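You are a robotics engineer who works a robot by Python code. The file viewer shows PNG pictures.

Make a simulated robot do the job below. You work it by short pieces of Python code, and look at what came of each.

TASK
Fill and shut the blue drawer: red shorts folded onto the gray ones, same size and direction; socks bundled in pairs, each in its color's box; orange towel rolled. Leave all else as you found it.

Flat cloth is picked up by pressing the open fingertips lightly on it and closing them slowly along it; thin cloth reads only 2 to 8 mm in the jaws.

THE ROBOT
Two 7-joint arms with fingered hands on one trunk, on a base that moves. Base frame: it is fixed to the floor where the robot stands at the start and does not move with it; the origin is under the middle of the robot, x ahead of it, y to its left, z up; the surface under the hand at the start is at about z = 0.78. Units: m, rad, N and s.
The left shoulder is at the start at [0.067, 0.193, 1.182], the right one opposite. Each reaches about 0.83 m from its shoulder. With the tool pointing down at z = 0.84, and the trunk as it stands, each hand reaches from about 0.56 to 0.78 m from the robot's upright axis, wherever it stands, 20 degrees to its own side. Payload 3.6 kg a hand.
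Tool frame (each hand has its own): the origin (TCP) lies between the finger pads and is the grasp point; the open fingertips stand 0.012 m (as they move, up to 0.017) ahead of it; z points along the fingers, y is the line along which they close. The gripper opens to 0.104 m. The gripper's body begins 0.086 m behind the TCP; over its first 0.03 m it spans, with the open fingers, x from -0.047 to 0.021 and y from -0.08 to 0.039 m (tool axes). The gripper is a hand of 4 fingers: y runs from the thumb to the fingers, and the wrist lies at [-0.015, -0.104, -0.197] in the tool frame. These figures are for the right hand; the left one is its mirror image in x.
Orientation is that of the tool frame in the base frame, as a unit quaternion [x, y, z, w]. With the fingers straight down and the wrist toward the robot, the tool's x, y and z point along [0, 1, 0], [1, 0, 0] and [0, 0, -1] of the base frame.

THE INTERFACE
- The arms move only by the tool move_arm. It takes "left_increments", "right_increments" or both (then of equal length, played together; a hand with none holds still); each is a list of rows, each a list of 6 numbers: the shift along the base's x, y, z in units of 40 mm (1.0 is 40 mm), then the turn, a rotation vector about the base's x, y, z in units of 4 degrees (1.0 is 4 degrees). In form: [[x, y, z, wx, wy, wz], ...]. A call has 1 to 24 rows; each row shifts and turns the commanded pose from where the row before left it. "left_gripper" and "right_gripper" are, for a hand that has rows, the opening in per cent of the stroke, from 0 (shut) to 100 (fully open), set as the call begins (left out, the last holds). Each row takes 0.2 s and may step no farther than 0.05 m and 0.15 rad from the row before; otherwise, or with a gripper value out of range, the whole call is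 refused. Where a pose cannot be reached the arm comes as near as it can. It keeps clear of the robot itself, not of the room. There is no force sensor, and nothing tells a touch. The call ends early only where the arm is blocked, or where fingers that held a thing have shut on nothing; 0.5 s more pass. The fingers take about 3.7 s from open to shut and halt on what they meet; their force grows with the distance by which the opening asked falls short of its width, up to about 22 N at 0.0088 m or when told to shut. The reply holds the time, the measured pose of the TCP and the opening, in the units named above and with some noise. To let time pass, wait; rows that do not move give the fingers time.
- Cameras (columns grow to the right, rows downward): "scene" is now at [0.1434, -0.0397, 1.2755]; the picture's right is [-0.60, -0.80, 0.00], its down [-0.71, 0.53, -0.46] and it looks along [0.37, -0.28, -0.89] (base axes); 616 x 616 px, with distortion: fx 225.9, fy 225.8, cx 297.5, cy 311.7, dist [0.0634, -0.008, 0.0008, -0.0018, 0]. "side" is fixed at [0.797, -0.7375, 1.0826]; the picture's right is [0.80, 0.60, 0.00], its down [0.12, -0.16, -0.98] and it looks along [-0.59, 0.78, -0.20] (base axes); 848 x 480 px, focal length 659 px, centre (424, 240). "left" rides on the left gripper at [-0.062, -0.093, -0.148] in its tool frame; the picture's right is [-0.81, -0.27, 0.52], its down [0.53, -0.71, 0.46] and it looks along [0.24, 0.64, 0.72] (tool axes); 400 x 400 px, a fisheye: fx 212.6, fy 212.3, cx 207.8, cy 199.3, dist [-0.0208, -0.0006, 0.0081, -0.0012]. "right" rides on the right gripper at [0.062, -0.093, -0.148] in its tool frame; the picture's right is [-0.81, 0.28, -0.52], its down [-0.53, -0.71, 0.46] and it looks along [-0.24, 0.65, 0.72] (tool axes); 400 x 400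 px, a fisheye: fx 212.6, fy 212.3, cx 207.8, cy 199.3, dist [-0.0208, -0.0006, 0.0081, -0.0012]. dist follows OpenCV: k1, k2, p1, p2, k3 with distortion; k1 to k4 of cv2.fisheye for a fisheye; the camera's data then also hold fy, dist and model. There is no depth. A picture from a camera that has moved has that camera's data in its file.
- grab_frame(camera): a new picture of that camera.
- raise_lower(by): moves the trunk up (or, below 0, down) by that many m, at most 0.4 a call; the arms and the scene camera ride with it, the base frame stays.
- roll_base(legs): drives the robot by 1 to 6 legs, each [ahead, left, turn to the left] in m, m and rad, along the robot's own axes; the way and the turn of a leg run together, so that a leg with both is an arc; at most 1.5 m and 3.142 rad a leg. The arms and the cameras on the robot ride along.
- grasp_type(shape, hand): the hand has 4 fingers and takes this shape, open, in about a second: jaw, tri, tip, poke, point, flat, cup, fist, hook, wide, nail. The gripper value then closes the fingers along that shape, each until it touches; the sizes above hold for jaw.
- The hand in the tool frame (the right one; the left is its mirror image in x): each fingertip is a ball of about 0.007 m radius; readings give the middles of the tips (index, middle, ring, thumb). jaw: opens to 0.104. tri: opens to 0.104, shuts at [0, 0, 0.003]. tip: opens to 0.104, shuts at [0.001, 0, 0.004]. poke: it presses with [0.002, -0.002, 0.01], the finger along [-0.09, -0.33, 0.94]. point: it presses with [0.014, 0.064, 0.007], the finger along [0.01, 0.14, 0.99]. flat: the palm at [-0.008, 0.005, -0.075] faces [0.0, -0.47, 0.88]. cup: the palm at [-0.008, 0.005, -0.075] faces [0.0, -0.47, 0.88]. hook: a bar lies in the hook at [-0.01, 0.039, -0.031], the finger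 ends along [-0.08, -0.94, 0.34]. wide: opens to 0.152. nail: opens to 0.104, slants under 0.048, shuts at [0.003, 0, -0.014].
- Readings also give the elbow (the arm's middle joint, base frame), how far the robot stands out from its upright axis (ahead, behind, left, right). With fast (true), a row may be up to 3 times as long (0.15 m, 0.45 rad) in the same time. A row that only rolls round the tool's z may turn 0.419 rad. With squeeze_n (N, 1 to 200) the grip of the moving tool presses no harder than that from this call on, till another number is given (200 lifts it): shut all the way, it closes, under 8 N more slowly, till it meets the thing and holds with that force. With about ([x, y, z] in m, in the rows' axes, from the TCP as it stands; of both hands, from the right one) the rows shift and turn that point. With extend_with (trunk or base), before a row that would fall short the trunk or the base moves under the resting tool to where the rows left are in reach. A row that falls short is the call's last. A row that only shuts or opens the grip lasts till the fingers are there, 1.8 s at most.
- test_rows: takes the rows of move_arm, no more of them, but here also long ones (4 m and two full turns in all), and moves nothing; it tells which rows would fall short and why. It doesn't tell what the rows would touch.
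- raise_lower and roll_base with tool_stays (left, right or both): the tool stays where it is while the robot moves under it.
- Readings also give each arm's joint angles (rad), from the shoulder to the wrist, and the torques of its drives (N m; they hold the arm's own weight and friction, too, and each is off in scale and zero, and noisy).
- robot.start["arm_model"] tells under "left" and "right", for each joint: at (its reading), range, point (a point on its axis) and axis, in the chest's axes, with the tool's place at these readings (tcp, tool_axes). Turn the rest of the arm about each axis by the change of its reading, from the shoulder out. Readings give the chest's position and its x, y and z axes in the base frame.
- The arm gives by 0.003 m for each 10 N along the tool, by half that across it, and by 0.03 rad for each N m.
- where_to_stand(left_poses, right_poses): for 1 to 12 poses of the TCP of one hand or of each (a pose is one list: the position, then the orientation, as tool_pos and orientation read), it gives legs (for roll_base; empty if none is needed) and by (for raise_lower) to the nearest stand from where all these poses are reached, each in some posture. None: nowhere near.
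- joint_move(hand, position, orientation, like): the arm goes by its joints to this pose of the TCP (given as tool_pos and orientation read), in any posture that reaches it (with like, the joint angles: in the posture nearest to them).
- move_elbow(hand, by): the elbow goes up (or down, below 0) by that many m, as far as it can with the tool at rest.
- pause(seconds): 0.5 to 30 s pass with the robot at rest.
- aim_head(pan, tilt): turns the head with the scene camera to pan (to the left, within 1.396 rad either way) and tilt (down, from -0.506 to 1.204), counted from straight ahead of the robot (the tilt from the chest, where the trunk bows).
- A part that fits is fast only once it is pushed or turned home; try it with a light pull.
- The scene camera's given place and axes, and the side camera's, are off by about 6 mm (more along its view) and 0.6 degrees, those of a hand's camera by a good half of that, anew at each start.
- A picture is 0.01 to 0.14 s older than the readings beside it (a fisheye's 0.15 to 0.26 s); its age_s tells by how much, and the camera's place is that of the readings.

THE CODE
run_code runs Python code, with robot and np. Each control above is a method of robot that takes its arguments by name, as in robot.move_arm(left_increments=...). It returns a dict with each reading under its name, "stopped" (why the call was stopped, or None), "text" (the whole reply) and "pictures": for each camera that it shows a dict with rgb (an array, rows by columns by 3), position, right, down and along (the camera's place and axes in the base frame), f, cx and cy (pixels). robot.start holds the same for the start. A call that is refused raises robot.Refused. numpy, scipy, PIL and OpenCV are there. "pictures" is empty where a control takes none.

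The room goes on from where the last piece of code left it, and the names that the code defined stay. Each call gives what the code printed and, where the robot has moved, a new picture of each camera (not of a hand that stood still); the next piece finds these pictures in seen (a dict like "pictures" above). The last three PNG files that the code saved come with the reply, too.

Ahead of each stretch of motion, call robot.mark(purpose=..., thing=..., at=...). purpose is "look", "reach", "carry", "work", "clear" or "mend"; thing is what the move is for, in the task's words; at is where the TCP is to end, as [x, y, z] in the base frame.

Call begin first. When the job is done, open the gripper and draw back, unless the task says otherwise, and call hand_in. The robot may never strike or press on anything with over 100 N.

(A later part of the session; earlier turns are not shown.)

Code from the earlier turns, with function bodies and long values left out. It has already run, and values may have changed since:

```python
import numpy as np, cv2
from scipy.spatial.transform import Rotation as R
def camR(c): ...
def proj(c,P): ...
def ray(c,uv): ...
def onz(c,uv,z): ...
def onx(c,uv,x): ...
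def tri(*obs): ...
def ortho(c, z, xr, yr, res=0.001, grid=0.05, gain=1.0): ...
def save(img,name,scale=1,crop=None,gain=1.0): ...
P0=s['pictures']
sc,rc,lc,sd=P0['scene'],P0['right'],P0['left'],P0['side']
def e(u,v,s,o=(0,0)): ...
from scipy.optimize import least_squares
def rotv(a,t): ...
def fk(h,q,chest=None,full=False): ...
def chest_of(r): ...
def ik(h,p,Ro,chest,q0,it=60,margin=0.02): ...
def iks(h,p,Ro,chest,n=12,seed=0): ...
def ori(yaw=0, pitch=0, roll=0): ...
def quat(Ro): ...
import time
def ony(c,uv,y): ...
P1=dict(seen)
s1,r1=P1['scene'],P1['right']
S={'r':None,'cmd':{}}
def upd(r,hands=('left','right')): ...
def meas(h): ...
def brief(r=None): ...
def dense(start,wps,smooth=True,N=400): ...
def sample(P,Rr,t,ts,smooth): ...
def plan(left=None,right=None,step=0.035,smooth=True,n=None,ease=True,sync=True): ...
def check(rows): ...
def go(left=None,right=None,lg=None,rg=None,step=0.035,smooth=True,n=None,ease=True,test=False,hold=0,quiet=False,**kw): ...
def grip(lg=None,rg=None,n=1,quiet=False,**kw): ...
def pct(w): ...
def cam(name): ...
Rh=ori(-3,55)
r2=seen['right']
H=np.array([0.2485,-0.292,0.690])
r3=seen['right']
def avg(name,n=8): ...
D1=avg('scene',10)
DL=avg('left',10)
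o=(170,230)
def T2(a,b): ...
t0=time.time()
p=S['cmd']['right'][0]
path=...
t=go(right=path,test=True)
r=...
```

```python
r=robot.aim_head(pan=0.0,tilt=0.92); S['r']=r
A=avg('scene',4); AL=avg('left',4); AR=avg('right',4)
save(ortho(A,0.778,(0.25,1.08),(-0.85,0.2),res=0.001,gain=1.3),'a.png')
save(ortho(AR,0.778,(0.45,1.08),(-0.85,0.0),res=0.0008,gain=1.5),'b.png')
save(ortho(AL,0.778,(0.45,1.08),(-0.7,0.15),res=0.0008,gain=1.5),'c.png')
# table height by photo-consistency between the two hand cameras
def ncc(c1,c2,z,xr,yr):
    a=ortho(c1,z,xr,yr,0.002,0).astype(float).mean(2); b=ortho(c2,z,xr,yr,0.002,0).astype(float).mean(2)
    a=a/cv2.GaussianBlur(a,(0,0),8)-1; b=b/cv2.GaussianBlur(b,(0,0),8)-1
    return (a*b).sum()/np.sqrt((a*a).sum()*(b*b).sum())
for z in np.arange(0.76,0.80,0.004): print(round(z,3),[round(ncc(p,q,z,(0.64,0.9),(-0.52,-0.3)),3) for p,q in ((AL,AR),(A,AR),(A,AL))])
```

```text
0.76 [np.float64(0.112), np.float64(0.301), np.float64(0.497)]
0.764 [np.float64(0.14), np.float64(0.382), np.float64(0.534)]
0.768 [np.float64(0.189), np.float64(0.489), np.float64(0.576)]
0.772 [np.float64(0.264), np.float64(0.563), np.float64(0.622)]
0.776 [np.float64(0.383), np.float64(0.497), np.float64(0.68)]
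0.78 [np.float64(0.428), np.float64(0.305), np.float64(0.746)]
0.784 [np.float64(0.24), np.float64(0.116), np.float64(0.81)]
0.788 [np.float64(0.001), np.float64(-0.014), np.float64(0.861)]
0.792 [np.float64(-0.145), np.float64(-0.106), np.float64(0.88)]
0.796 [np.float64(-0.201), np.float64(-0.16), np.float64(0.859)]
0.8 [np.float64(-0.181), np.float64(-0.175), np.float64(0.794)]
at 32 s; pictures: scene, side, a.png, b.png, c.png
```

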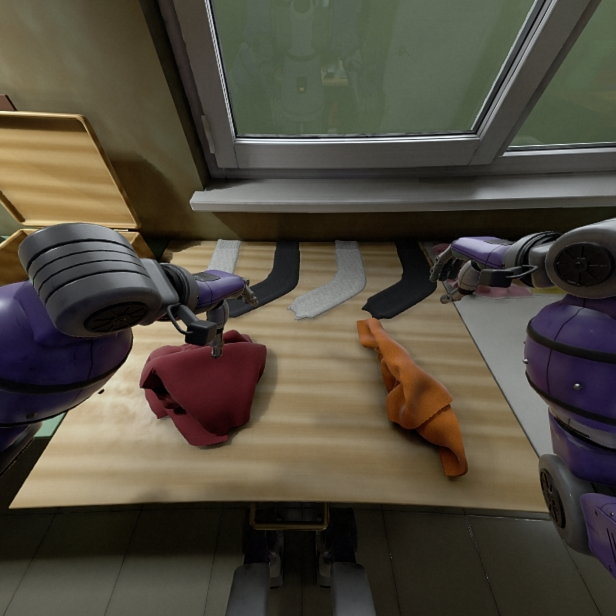

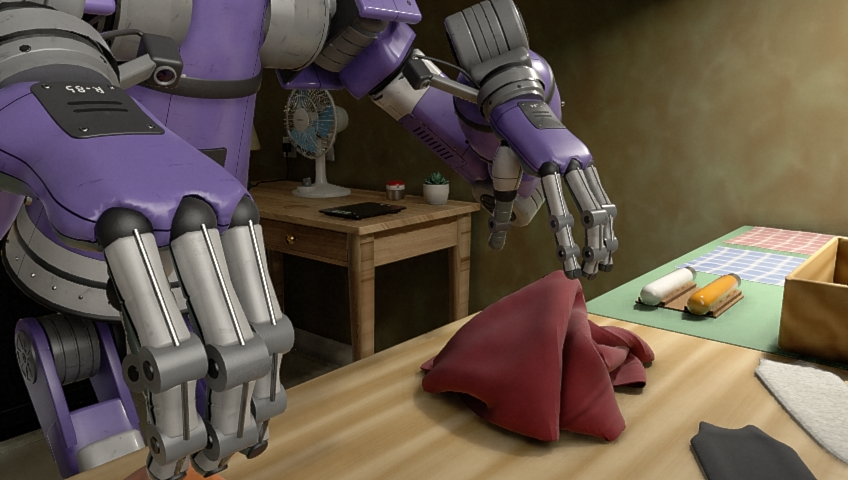

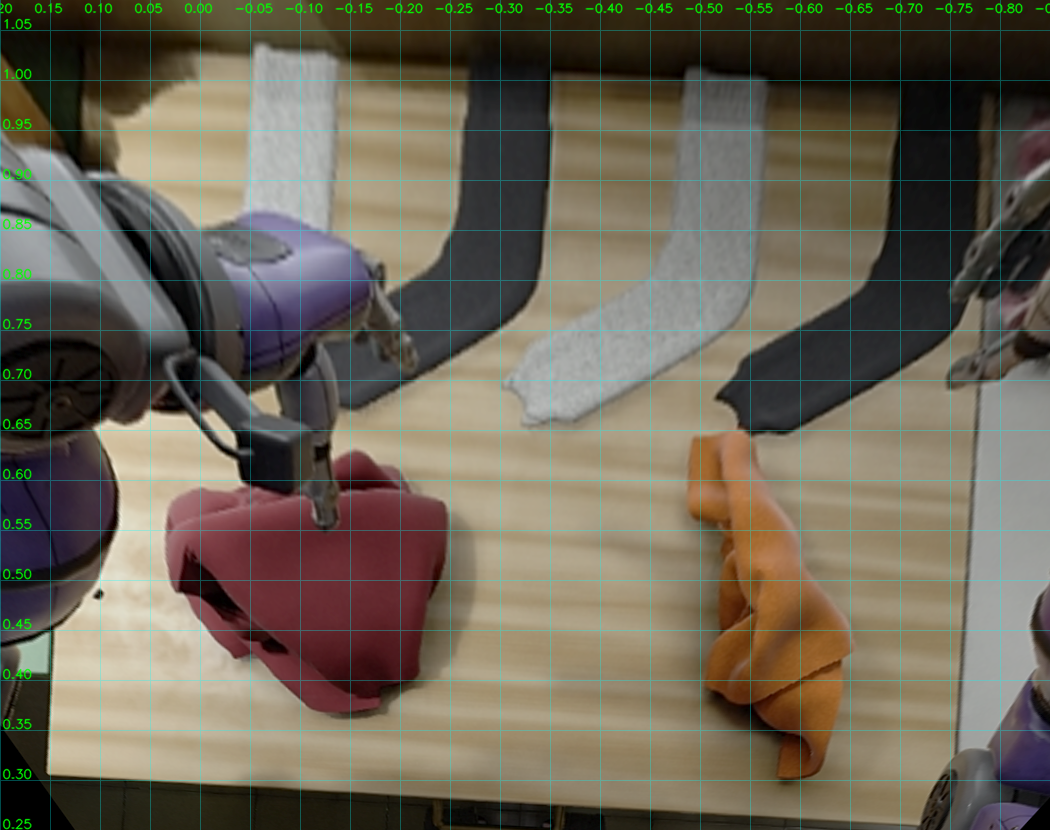

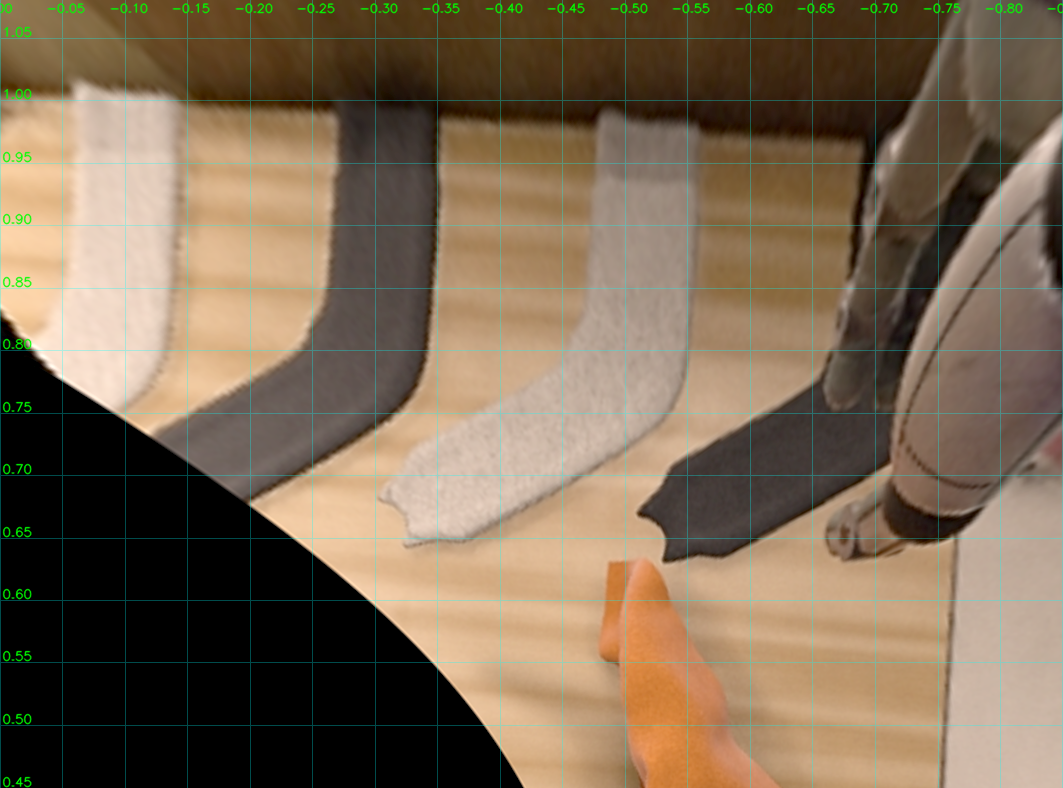

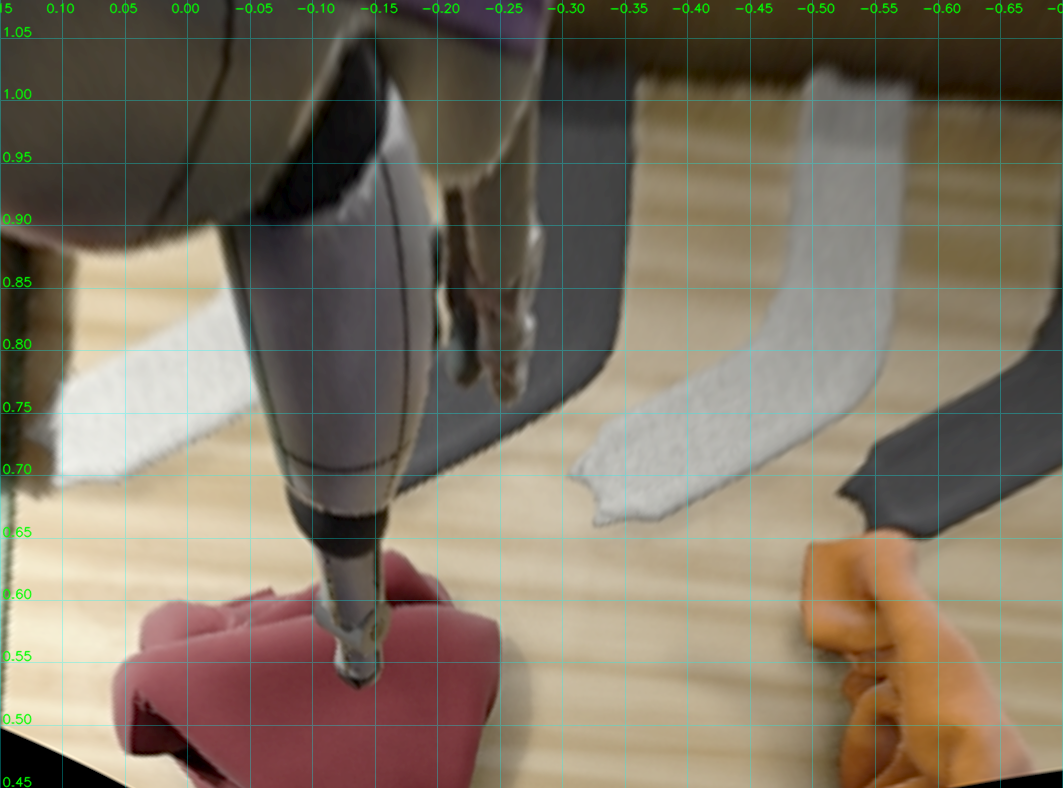

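```python
views=[('scene',A),('scene',P0['scene']),('scene',P1['scene']),('scene',D1),('left',AL),('left',P0['left']),('left',P1['left']),('left',DL),('right',AR),('right',P0['right']),('right',P1['right']),('side',P0['side'])]
Z0=0.782; res=0.001
XR=(0.2,1.12); YR=(-0.9,0.25)
def feat(c):
    im=ortho(c,Z0,XR,YR,res,0).astype(np.float32)+4
    L=np.log(im); ch_=np.dstack([L.mean(2),2*(L[...,0]-L[...,2])])
    return cv2.GaussianBlur(ch_,(0,0),2.0)
Fs=[feat(c) for n,c in views]
# (reference view, x, y)
pts=[(0,0.698,-0.305),(0,0.655,-0.325),(0,0.685,-0.517),(0,0.77,-0.545),(0,0.805,-0.462),(0,0.78,-0.33),(0,0.82,-0.245),(0,0.80,-0.675),(0,1.005,-0.49),(0,1.0,-0.565),(0,1.015,-0.27),(0,1.005,-0.35),(0,1.02,-0.137),(0,0.306,0.152),(1,0.708,-0.095),(1,0.67,-0.115),(1,0.79,-0.115),(1,0.262,-0.755),(1,0.755,-0.755),(5,0.83,-0.03)]
obs=[]
hw=28; sw=34
for j,(ref,x,y) in enumerate(pts):
    r0=int(round((XR[1]-x)/res)); c0=int(round((YR[1]-y)/res))
    T=Fs[ref][r0-hw:r0+hw+1,c0-hw:c0+hw+1]; out=[]
    for i,(n,c) in enumerate(views):
        W=Fs[i][r0-hw-sw:r0+hw+sw+1,c0-hw-sw:c0+hw+sw+1]
        if W.shape[0]<2*(hw+sw)+1 or W.shape[1]<2*(hw+sw)+1: 
            W=np.pad(Fs[i],((80,80),(80,80),(0,0)),mode='edge')[r0+80-hw-sw:r0+80+hw+sw+1,c0+80-hw-sw:c0+80+hw+sw+1]
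        m=cv2.matchTemplate(np.ascontiguousarray(W),np.ascontiguousarray(T),cv2.TM_CCOEFF_NORMED); _,mx,_,loc=cv2.minMaxLoc(m)
        if mx>0.88 and 0<loc[0]<2*sw and 0<loc[1]<2*sw:
            dx=-(loc[1]-sw)*res; dy=-(loc[0]-sw)*res
            uv=proj(c,[x+dx,y+dy,Z0])
            if 2<uv[0]<c['rgb'].shape[1]-2 and 2<uv[1]<c['rgb'].shape[0]-2:
                obs.append((i,j,uv)); out.append('%d:%d,%d'%(i,dx*1000,dy*1000))
    print(j,x,y,' '.join(out))
```

```text
0 0.698 -0.305 0:0,0 1:4,-3 2:5,-1 3:9,-2 4:6,-3 5:4,-3 6:13,-6 7:19,-14 8:-12,-4 9:-14,1 10:-21,4
1 0.655 -0.325 0:0,0 1:5,-2 2:9,-1 3:12,-1 4:6,-2 5:3,-2 6:16,-5 7:20,-9 8:-10,-3 9:-11,2 10:-13,6
2 0.685 -0.517 0:0,0 1:5,-3 4:2,-3 8:-13,3
3 0.77 -0.545 0:0,0 1:4,-3 2:8,-3 3:10,0 4:3,-4 5:1,-2 6:8,-3 7:17,-11 8:-16,6 10:-21,12
4 0.805 -0.462 0:0,0 1:4,-2 2:5,-1 3:9,0 4:6,-4 5:2,-2 6:9,-3 7:15,-10 8:-17,1 9:-17,5 10:-25,9
5 0.78 -0.33 0:0,0 1:3,-2 2:7,-2 3:9,0 4:7,-4 5:4,-3 6:15,-5 7:22,-12 8:-15,-4 9:-15,2 10:-18,4
6 0.82 -0.245 0:0,0 1:3,-1 2:2,0 3:6,1 5:7,-3 6:13,-4 7:22,-11 8:-16,-8 9:-20,-1 10:-26,0
7 0.8 -0.675 0:0,0 1:5,-4 2:9,-7 3:11,-4 4:2,-5 6:6,-6 7:17,-18 10:-22,12
8 1.005 -0.49 0:0,0 1:4,-4 2:18,-8 3:16,-5 4:10,-8 5:4,-13 8:-23,5
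9 1.0 -0.565 0:0,0 1:4,-7 2:16,-6 3:17,-8 4:8,-10 5:3,-11 6:21,-17 8:-23,6
10 1.015 -0.27 0:0,0 1:2,-5 2:12,-9 3:10,-4 5:8,-9 6:28,-11 8:-22,-2 9:-21,0
11 1.005 -0.35 0:0,0 1:3,-3 3:12,-1 4:8,-7 5:6,-6 8:-22,-2
12 1.02 -0.137 0:0,0 1:-2,-13 2:10,-2 3:9,-2 5:11,-7 6:31,-7 8:-23,-9 9:-22,-3 10:-23,2
13 0.306 0.152 0:0,0
14 0.708 -0.095 1:0,0 2:2,-1 3:7,1 5:5,0 9:-16,-4 11:-6,10
15 0.67 -0.115 1:0,0 5:4,0 11:-10,9
16 0.79 -0.115 1:0,0 2:3,0 3:4,3 5:6,-1 6:15,1 8:-15,-11 9:-17,-3 10:-24,3
17 0.262 -0.755 1:0,0 3:6,-11 7:2,-2
18 0.755 -0.755 0:-6,4 1:0,0 2:4,0 3:7,2 4:-5,2 6:0,2 7:10,-9 10:-23,21
19 0.83 -0.03 1:-8,1 2:-7,0 3:-4,3 5:0,0 6:10,-1 7:16,-6 9:-27,-6 10:-33,-3
at 32 s; pictures: none, as the robot has not moved
```

```python
names=['scene','left','right','side']
def corr(c,d):
    c2=dict(c); M=camR(c); dR=R.from_rotvec(d[:3]).as_matrix(); M2=dR@M
    c2['right'],c2['down'],c2['along']=M2; c2['position']=np.array(c['position'])+M.T@d[3:]; return c2
extra=[ [('scene',sc,e(350,445,6,(270,270))),('right',rc,e(228,285,6,(0,230))),('scene',s1,e(605,592,4,(140,240))),('right',r1,e(430,475,5,(20,70))),('right',r2,e(297,582,2.5)),('right',r3,e(352,474,2.5))],
        [('scene',sc,e(588,295,6,(270,270))),('right',rc,e(535,512,6,(0,230))),('scene',s1,e(758,538,4,(140,240))),('right',r1,e(633,608,5,(20,70))),('right',r2,e(540,712,2.5)),('right',r3,e(662,657,2.5))],
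        [('scene',D1,e(206,510,5,o)),('left',DL,e(716,598,3))],[('scene',D1,e(680,452,5,o)),('left',DL,e(991,419,3))],[('scene',D1,e(483,415,5,o)),('left',DL,e(851,457,3))],
        [('scene',D1,e(1058,243,5,o)),('left',DL,e(1098,214,3))],[('scene',D1,e(150,1015,5,o)),('left',DL,e(908,893,3))],
        [('scene',sc,e(333,845,2)),('right',r1,e(53,44,5,(20,70))),('scene',A,(9.5,507))] ]
X0=[tri(*[(c,uv) for n,c,uv in ob])[0] for ob in extra]
npt=len(pts)
def resid(v):
    d=v[:24].reshape(4,6); zs=v[24]; Pp=v[25:25+2*npt].reshape(-1,2); Xe=v[25+2*npt:].reshape(-1,3); out=[]
    cs=[corr(c,d[names.index(n)]) for n,c in views]
    for i,j,uv in obs:
        z=zs-0.004 if j in (13,17) else zs
        out+=list((proj(cs[i],[Pp[j,0],Pp[j,1],z])-uv)/(0.4 if i<11 else 2))
    for ob,X in zip(extra,Xe):
        for n,c,uv in ob: out+=list((proj(corr(c,d[names.index(n)]),X)-np.array(uv))/1.0)
    sig=np.array([[0.008]*3+[0.005,0.005,0.008],[0.005]*3+[0.003]*3,[0.005]*3+[0.003]*3,[0.008]*3+[0.005,0.005,0.008]])
    return np.r_[out,(d/sig).ravel()]
v0=np.r_[np.zeros(24),0.782,np.array([p[1:] for p in pts]).ravel(),np.ravel(X0)]
sol=least_squares(resid,v0,loss='soft_l1',x_scale=0.01)
d=sol.x[:24].reshape(4,6); print(np.degrees(d[:,:3]).round(2),(d[:,3:]*1000).round(1),sol.x[24],np.sqrt(np.mean(sol.fun**2)))
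cov=np.linalg.pinv(sol.jac.T@sol.jac); print(np.sqrt(cov[24,24]))
print(sol.x[25+2*npt:].reshape(-1,3).round(4)); print(sol.x[25:25+2*npt].reshape(-1,2).round(3))
CAL={n:d[i] for i,n in enumerate(names)}
```

```text
[[ 0.35 -0.12 -0.45]
 [ 0.17 -0.31  0.09]
 [ 0.17 -0.02 -0.39]
 [ 0.13  0.01 -0.05]] [[-1.9  0.   2.2]
 [ 3.1  4.7  0.1]
 [ 4.  -3.9 -3.9]
 [ 0.1  1.5  0.4]] 0.783087756572408 0.8529301895279422
0.001825255821071095
[[ 0.2527 -0.2229  0.6952]
 [ 0.2428 -0.358   0.6961]
 [ 0.3061  0.007   0.6316]
 [ 0.1848 -0.2881  0.6166]
 [ 0.2888 -0.1855  0.6182]
 [ 0.1575 -0.5948  0.6795]
 [ 0.0012  0.0984  0.7469]
 [ 0.3086  0.1519  0.7811]]
[[ 0.692 -0.305]
 [ 0.65  -0.324]
 [ 0.677 -0.514]
 [ 0.76  -0.54 ]
 [ 0.796 -0.46 ]
 [ 0.773 -0.33 ]
 [ 0.813 -0.246]
 [ 0.788 -0.67 ]
 [ 0.992 -0.489]
 [ 0.986 -0.564]
 [ 1.003 -0.274]
 [ 0.993 -0.351]
 [ 1.01  -0.142]
 [ 0.308  0.158]
 [ 0.702 -0.096]
 [ 0.664 -0.115]
 [ 0.783 -0.116]
 [ 0.257 -0.751]
 [ 0.738 -0.743]
 [ 0.815 -0.032]]
at 32 s; pictures: none, as the robot has not moved
```

```python
def cam(name):
    r=robot.grab_frame(camera=name); c=corr(r['pictures'][name],CAL[name]); c['name']=name; return c
def fix(c,name): c=corr(c,CAL[name]); c['name']=name; return c
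sdc=fix(P0['side'],'side'); D1c=fix(D1,'scene'); DLc=fix(DL,'left'); s1c=fix(s1,'scene'); Ac=fix(A,'scene'); ALc=fix(AL,'left'); ARc=fix(AR,'right')
print('box top corner',tri((sdc,(785,278)),(D1c,e(186,438,2))),'bottom',tri((sdc,(779,348)),(D1c,e(228,484,2))), onz(sdc,(779,348),0.78))
im=ortho(fix(P0['left'],'left'),0.783,(0.55,1.05),(-0.4,0.25),res=0.0007,gain=1.3); save(im,'a.png')
save(ortho(ALc,0.783,(0.45,1.05),(-0.7,0.25),res=0.0008,gain=1.3),'b.png')
ZT=0.780
pL=np.array([0.727,0.052,0.83]); pR=np.array([0.697,-0.358,0.83])
go(left=[(np.array([0.66,-0.04,0.95]),ori(-40,1.4)),(pL,ori(-48,1.4)),pL-[0,0,0.04]],right=[(np.array([0.65,-0.45,0.93]),ori(-35,1.4)),(pR,ori(-55,1.4)),pR-[0,0,0.04]],test=True)
```

```text
box top corner (array([0.6836, 0.1445, 0.8724]), [0.0009, 0.0009]) bottom (array([0.6871, 0.1411, 0.7862]), [0.0011, 0.0011]) [0.68461876 0.1564951  0.78      ]
rows 13 every row is in reach
left fingertips at the last pose, as now bent (base frame): [[0.762, 0.004, 0.788], [0.776, 0.015, 0.787], [0.789, 0.026, 0.791], [0.688, 0.095, 0.786]]
right fingertips at the last pose, as now bent (base frame): [[0.716, -0.375, 0.786], [0.703, -0.384, 0.786], [0.689, -0.395, 0.79], [0.683, -0.338, 0.786]]
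at 32 s; pictures: scene, side, a.png, b.png
```

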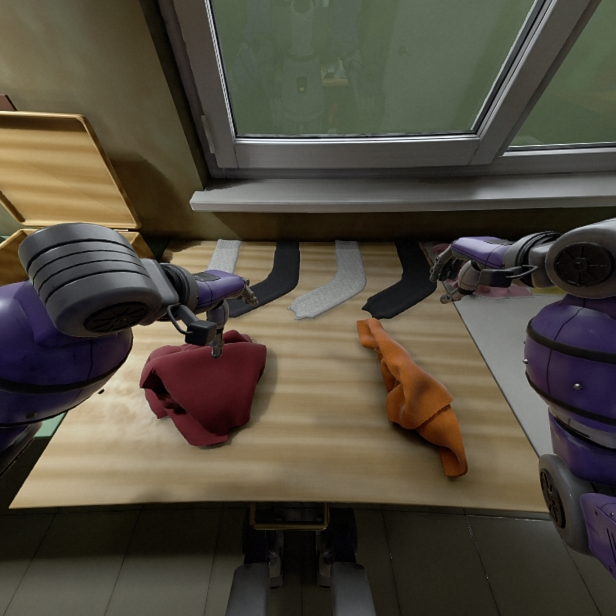

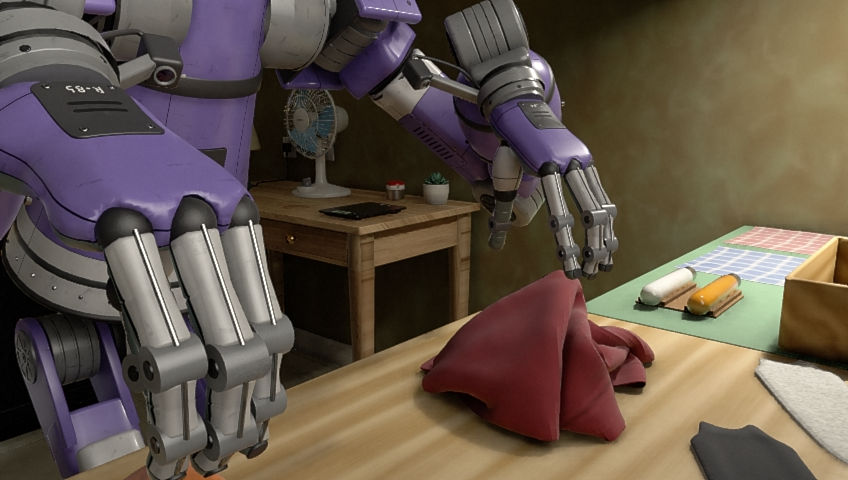

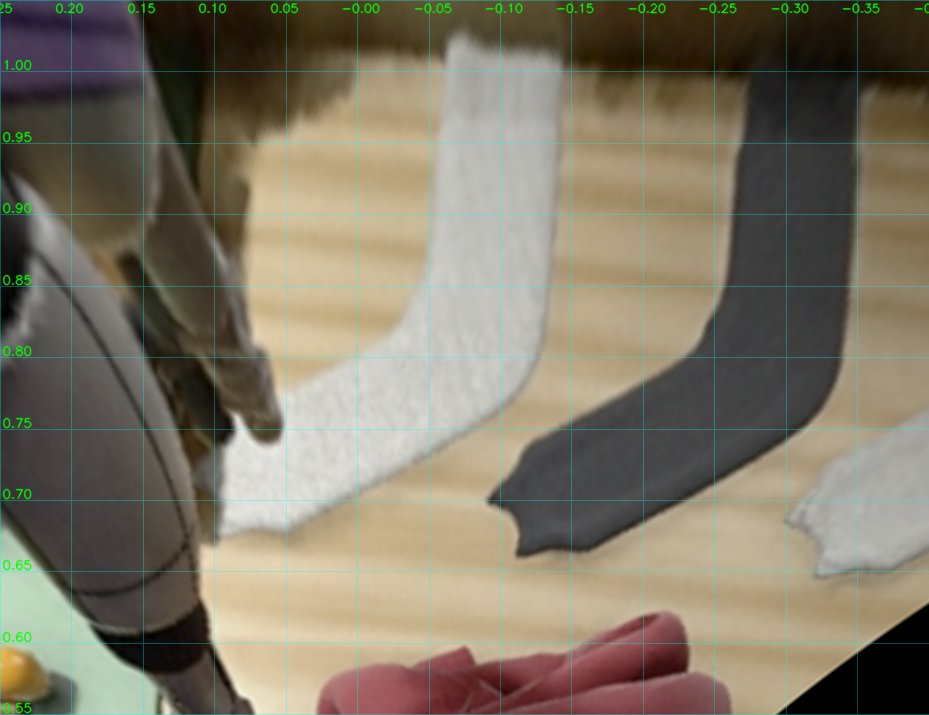

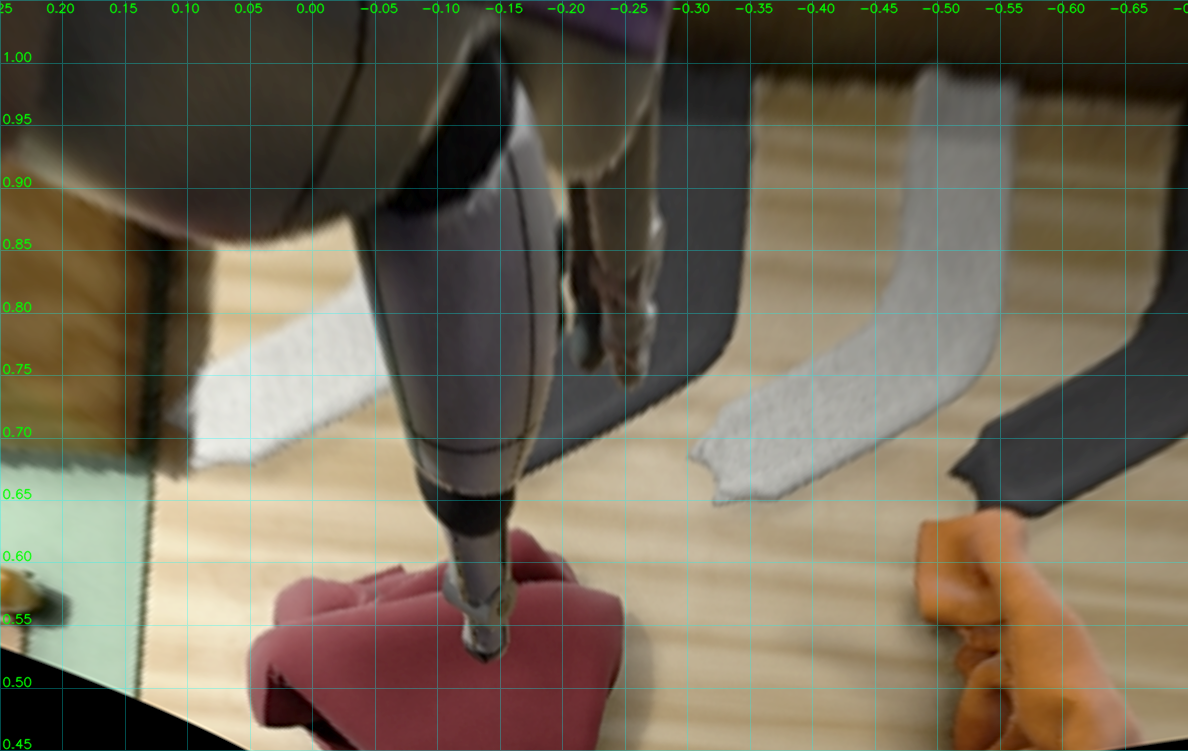

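```python
lib4=r'''
def jac(h,r):
    p,Ro,pts,axs=fk(h,r[h+'_joint angles'],chest_of(r),True); return np.cross(axs,p-pts)
def dF(h,r0,r1):
    # estimated change of the outer force on the tool (N) from the torques
    J=jac(h,r1); dt=np.array(r1[h+'_joint torques'])-np.array(r0[h+'_joint torques'])
    w=1/np.array([0.9,0.8,0.5,0.5,0.12,0.08,0.06])
    A_=np.vstack([J*w[:,None],np.eye(3)*0.05]); b=np.r_[-dt*w,0,0,0]
    return np.linalg.lstsq(A_,b,rcond=None)[0].round(1)
def dFz(h,r0,r1):
    J=jac(h,r1)[:,2]; dt=np.array(r1[h+'_joint torques'])-np.array(r0[h+'_joint torques'])
    w=1/np.array([0.9,0.8,0.5,0.5,0.12,0.08,0.06])**2
    return round(float(-(J*dt*w).sum()/(J*J*w).sum()),1)
def A3(*a): return np.array(a,float)
def C(h): return S['cmd'][h][0].copy()
def CR(h): return S['cmd'][h][1].copy()
def up(z): return np.array([0,0,z],float)
def hv(deg): return np.array([np.cos(np.radians(deg)),np.sin(np.radians(deg)),0])
def tips(h):
    p,Ro=meas(h); return (p+np.array(S['r'][h+'_fingertips'])@Ro.T).round(4)
def top(name='scene',z=0.783,xr=(0.25,1.05),yr=(-0.8,0.2),res=0.001,fn='a.png',gain=1.3,n=2):
    c=avg(name,n); save(ortho(c,z,xr,yr,res,gain=gain),fn); return c
'''
open('lib4.py','w').write(lib4); exec(lib4)
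pL=A3(0.722,0.050,0.792); pR=A3(0.701,-0.372,0.792)
robot.mark(purpose="reach",thing="white socks",at=pR.tolist())
r=go(left=[(A3(0.655,-0.045,0.94),ori(-42,1.4)),(pL+A3(-0.004,-0.006,0.06),ori(-52,1.4)),pL+up(0.012)],right=[(A3(0.655,-0.45,0.92),ori(-35,1.4)),(pR+up(0.055),ori(-56,1.4)),pR+up(0.012)],lg=pct(0.06),rg=pct(0.06),step=0.032)
rb=r; print(tips('left'),tips('right'))
save(cam('left'),'a.png',2.5,gain=1.2); save(cam('right'),'b.png',2.5,gain=1.2)
```

```text
t=35.4 stopped=None base=[0.1239, -0.3026, -0.046] chest=[0.1727, -0.307, 1.1915]
   left [0.7228, 0.0493, 0.8034] [0.945, 0.327, 0.003, 0.01] w 0.0608 q [1.187, 0.73, -0.351, 0.901, 1.377, -1.269, -1.166] tq [13.81, 8.39, 4.29, 5.53, 0.45, 0.21, 0.21]
   right [0.7019, -0.3723, 0.8032] [0.956, 0.294, 0.004, 0.013] w 0.0586 q [1.246, -0.019, -0.888, 1.208, -0.112, -1.822, 1.614] tq [16.39, -1.85, 3.49, 4.63, -0.6, -0.07, -0.04]
[[0.741  0.0163 0.7997]
 [0.7538 0.0274 0.7999]
 [0.768  0.0364 0.8042]
 [0.6993 0.079  0.7996]] [[ 0.7276 -0.3997  0.8007]
 [ 0.7141 -0.4095  0.8005]
 [ 0.6995 -0.4181  0.8042]
 [ 0.6804 -0.3408  0.7993]]
at 35 s; pictures: scene, right, left, side, a.png, b.png
```

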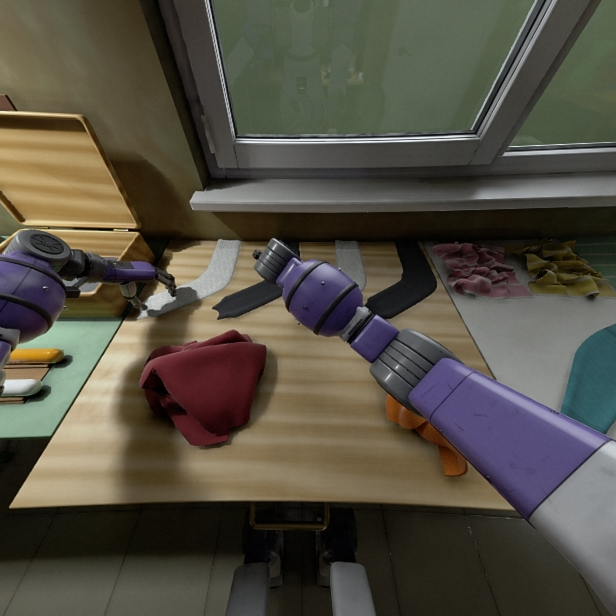

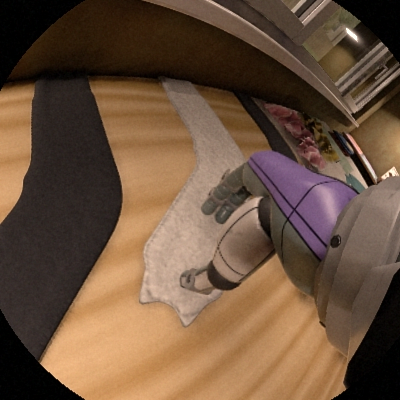

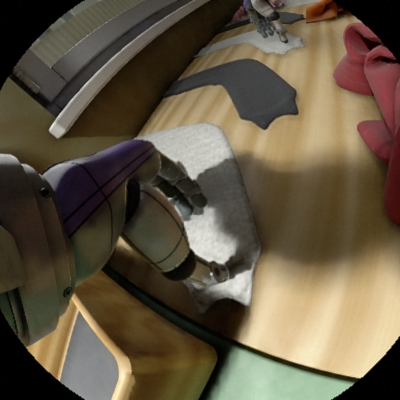

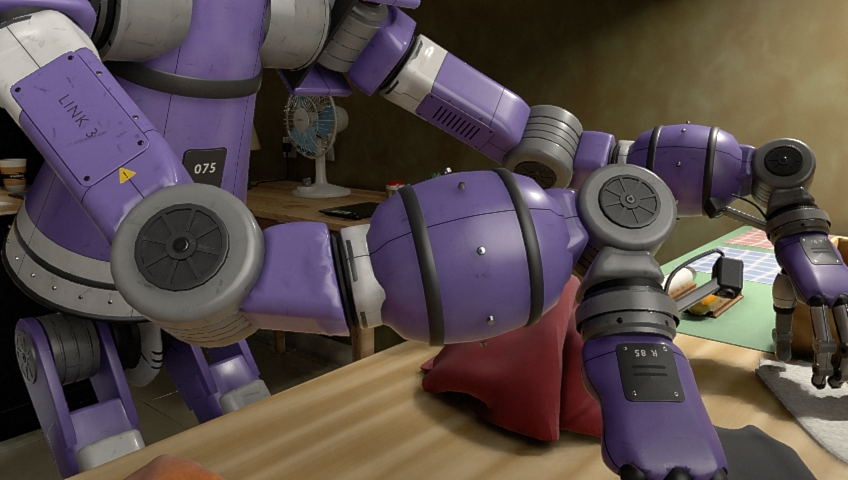

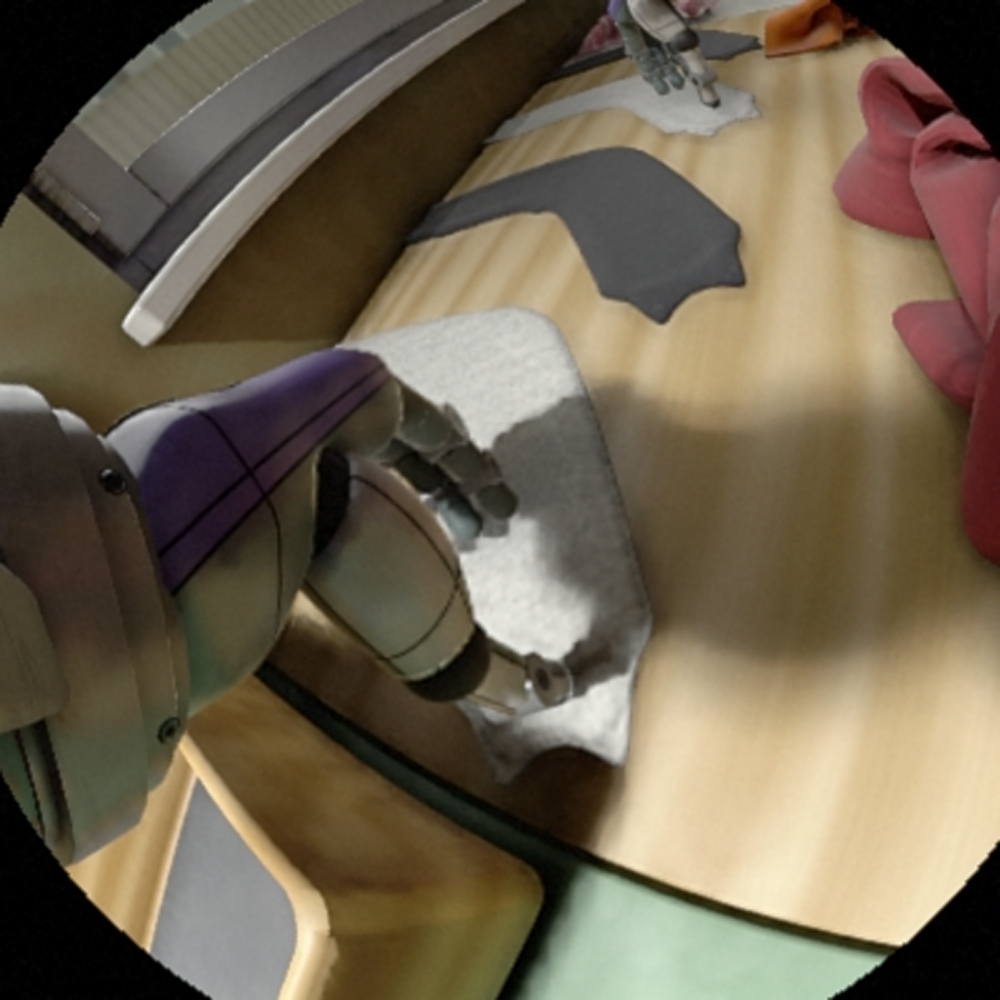

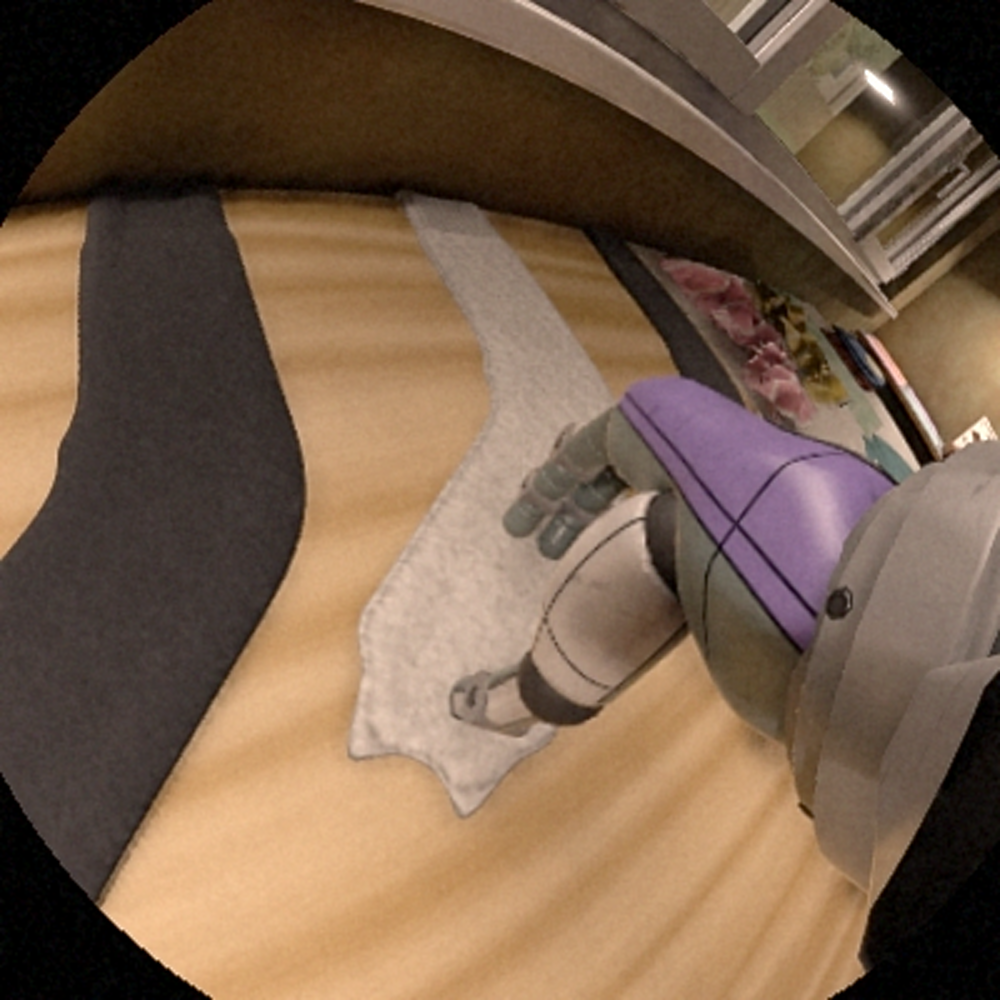

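```python
r=go(left=[C('left')-up(0.012)],right=[C('right')-up(0.012)],n=2)
for h in ('left','right'): print(h,dFz(h,rb,r),dF(h,rb,r),(meas(h)[0]-C(h)).round(4),tips(h)[:,2])
```

```text
t=36.1 stopped=None base=[0.1238, -0.3026, -0.046] chest=[0.1718, -0.3074, 1.1917]
   left [0.7227, 0.0491, 0.7939] [0.945, 0.328, 0.003, 0.009] w 0.0608 q [1.187, 0.716, -0.353, 0.866, 1.374, -1.253, -1.192] tq [12.76, 6.9, 3.22, 4.4, 0.19, -0.01, 0.18]
   right [0.7022, -0.3727, 0.7937] [0.956, 0.294, 0.006, 0.012] w 0.0589 q [1.236, -0.024, -0.887, 1.18, -0.119, -1.792, 1.621] tq [14.14, -2.05, 2.86, 3.89, -0.2, -0.06, -0.09]
left 3.5 [0.2 0.8 3.9] [ 0.0007 -0.0009  0.0019] [0.7901 0.7904 0.7946 0.7902]
right 3.7 [ 0.2 -0.4  3.4] [ 0.0012 -0.0007  0.0017] [0.7912 0.7909 0.7945 0.7898]
at 36 s; pictures: scene, right, left, side
```

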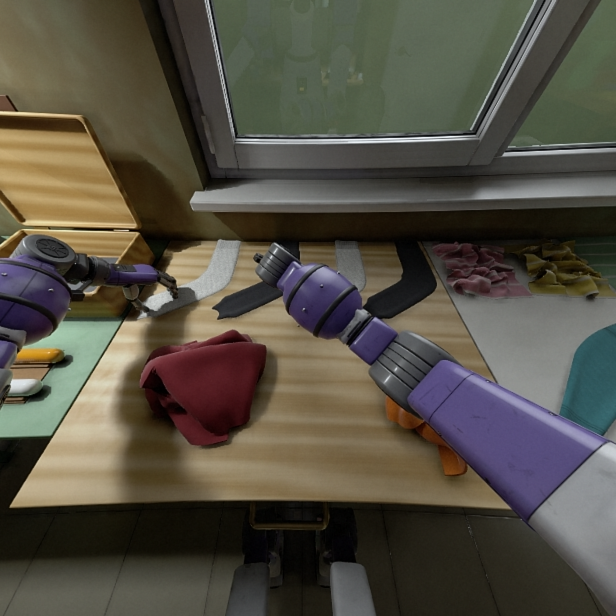

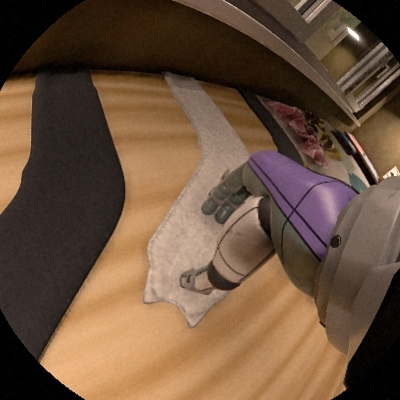

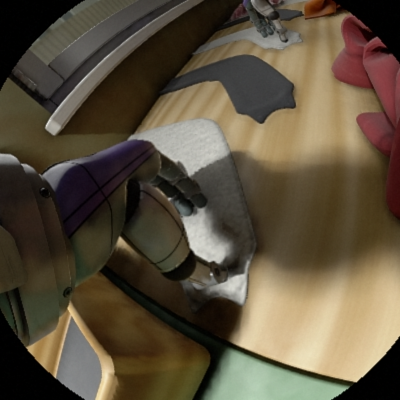

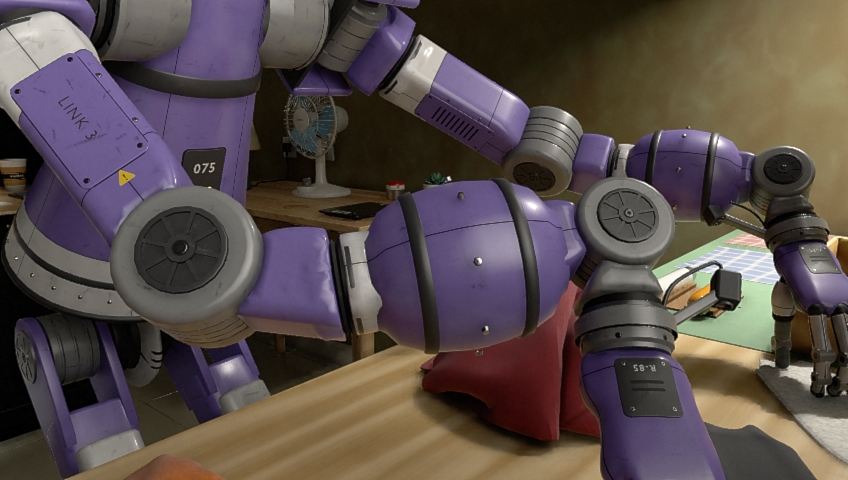

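```python
r=grip(lg=0,rg=0); 
if max(r['left_width'],r['right_width'])>0.009: r=grip(lg=0,rg=0)
for h in ('left','right'): print(h,dFz(h,rb,r),r[h+'_fingertips'])
save(cam('left'),'a.png',2.5,gain=1.2); save(cam('right'),'b.png',2.5,gain=1.2)
```

```text
t=42.7 stopped=None base=[0.1239, -0.3026, -0.046] chest=[0.172, -0.3073, 1.1916]
   left [0.7224, 0.0489, 0.7937] [0.945, 0.327, 0.004, 0.011] w 0.007 q [1.185, 0.716, -0.351, 0.867, 1.377, -1.255, -1.194] tq [12.74, 7.48, 3.42, 4.34, 0.1, 0.25, 0.12]
   right [0.702, -0.3724, 0.7938] [0.956, 0.294, 0.005, 0.012] w 0.0 q [1.236, -0.024, -0.888, 1.182, -0.119, -1.792, 1.621] tq [14.37, -1.7, 2.81, 4.32, -0.33, 0.14, 0.01]
left 3.2 [[-0.0043, 0.0124, 0.0038], [0.0111, 0.0089, 0.0028], [0.0274, 0.0055, 0.0009], [-0.0024, -0.0042, -0.001]]
right 2.4 [[0.0075, 0.0004, 0.0039], [-0.0085, -0.0003, 0.0041], [-0.028, -0.001, 0.0001], [0.0003, -0.0107, 0.0026]]
at 43 s; pictures: scene, right, left, side, a.png, b.png
```

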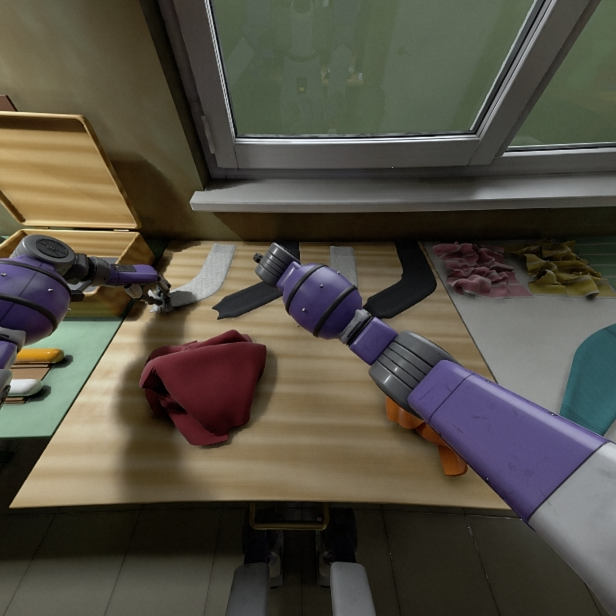

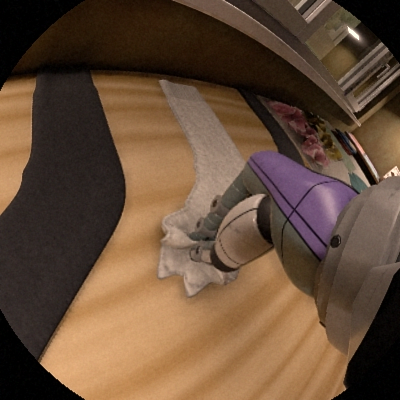

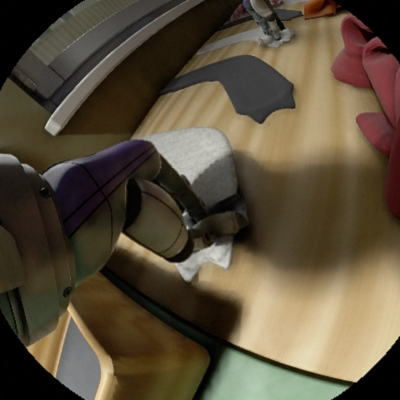

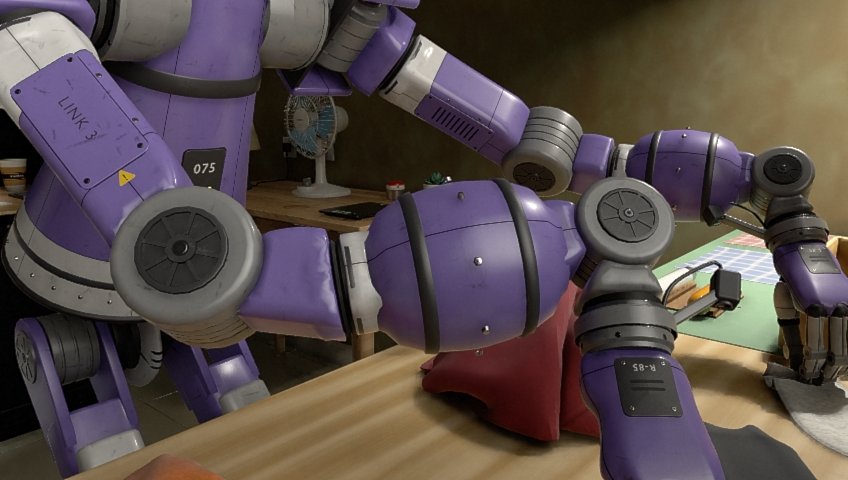

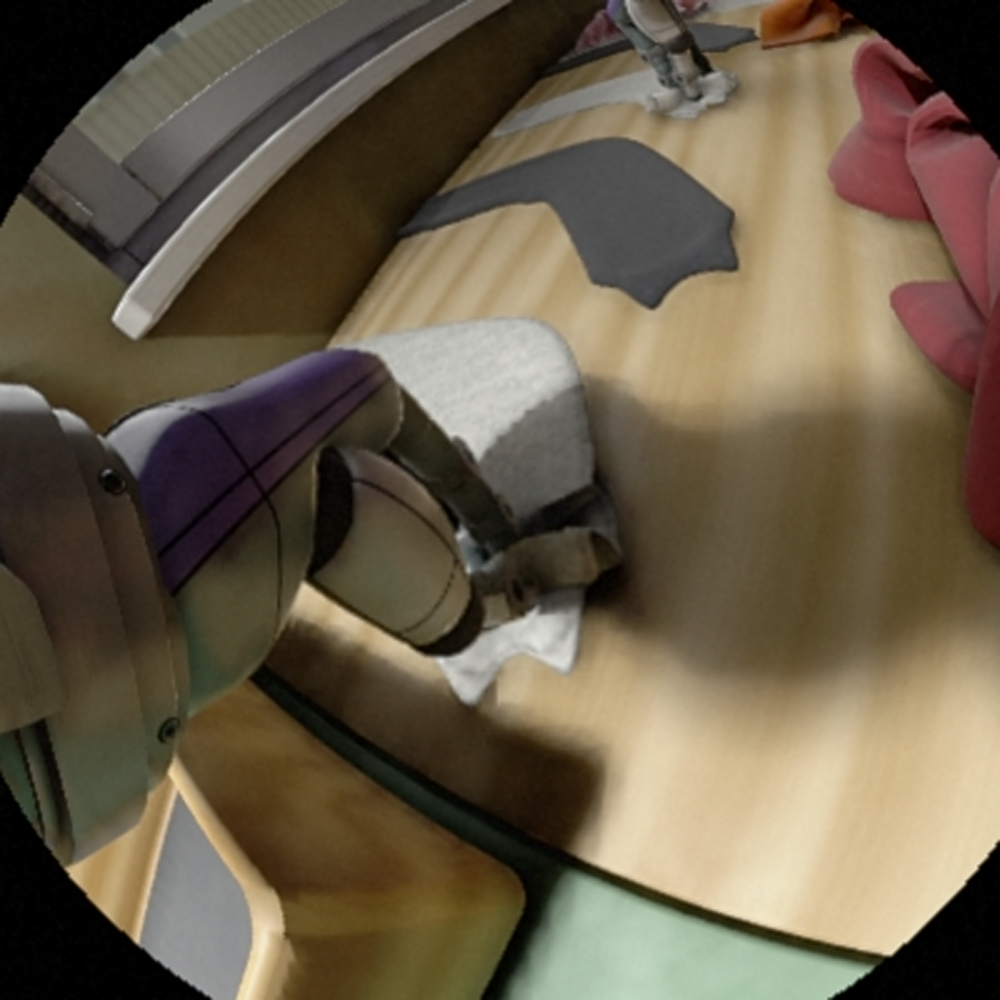

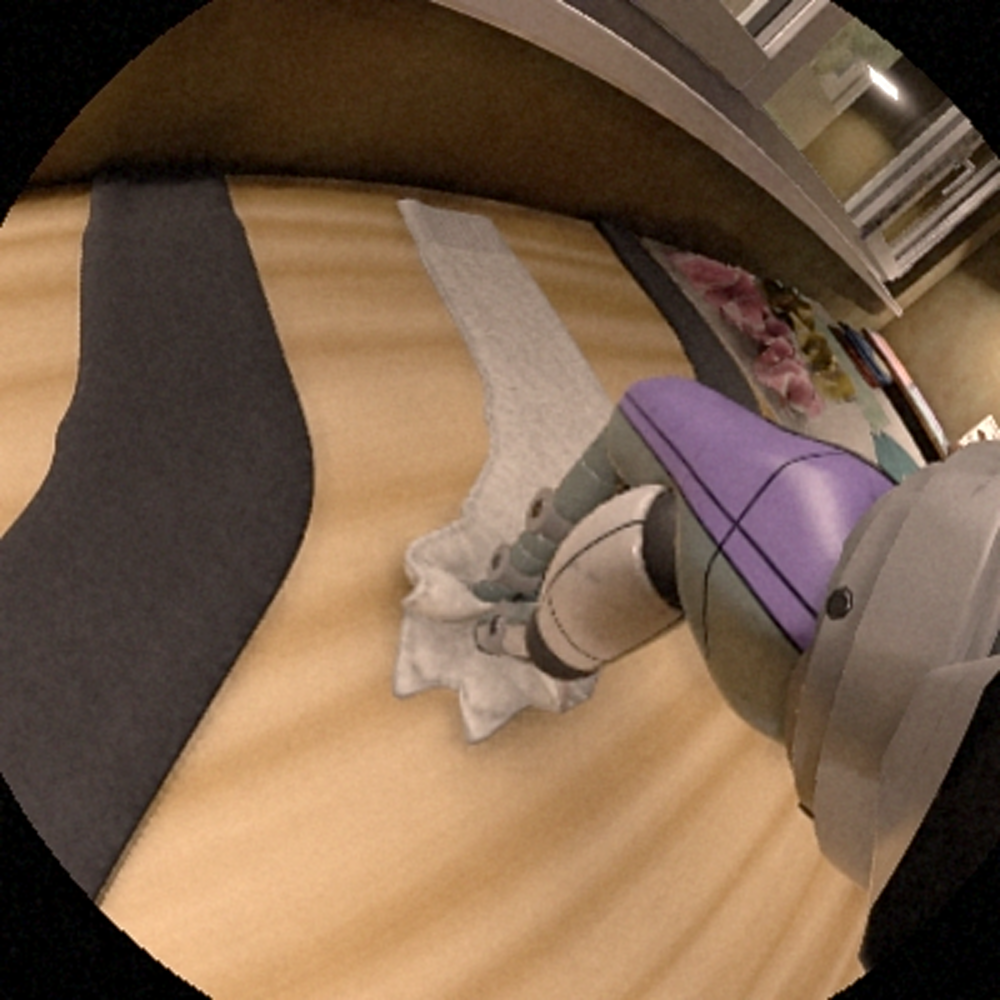

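```python
robot.mark(purpose="carry",thing="white socks",at=[0.545,-0.325,0.80])
Lp=[(A3(0.73,0.035,0.88),ori(-50,5)),(A3(0.76,-0.03,1.05),ori(-42,20)),(A3(0.79,-0.10,1.19),ori(-32,32))]
Rp=[(A3(0.675,-0.365,0.806),ori(-54,1.4)),(A3(0.61,-0.345,0.806),ori(-48,1.4)),(A3(0.545,-0.325,0.80),ori(-43,1.4))]
t=go(left=Lp,right=Rp,test=True)
if 'every row' in t['text']:
    r=go(left=Lp,right=Rp,step=0.028)
    save(cam('left'),'a.png',2,gain=1.2); save(cam('right'),'b.png',2,gain=1.2)
```

```text
rows 13 every row is in reach
left fingertips at the last pose, as now bent (base frame): [[0.799, -0.11, 1.193], [0.805, -0.096, 1.191], [0.809, -0.08, 1.192], [0.787, -0.1, 1.188]]
right fingertips at the last pose, as now bent (base frame): [[0.551, -0.321, 0.796], [0.541, -0.331, 0.796], [0.526, -0.345, 0.8], [0.538, -0.317, 0.796]]
t=47.2 stopped=None base=[0.1239, -0.3026, -0.046] chest=[0.1728, -0.3071, 1.1911]
   left [0.7904, -0.1004, 1.1898] [0.841, 0.466, 0.133, 0.242] w 0.0035 q [1.557, 0.679, -0.269, 1.553, 1.138, -1.251, -0.133] tq [14.93, 3.86, 5.02, 4.34, 0.15, 0.89, 0.22]
   right [0.5462, -0.3254, 0.7996] [0.917, 0.399, 0.003, 0.01] w 0.0 q [0.778, -0.017, -0.904, 1.843, -0.489, -2.011, 1.363] tq [9.96, -3.71, 1.61, 5.26, -0.46, 0.19, 0.04]
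at 48 s; pictures: scene, right, left, side, a.png, b.png
```

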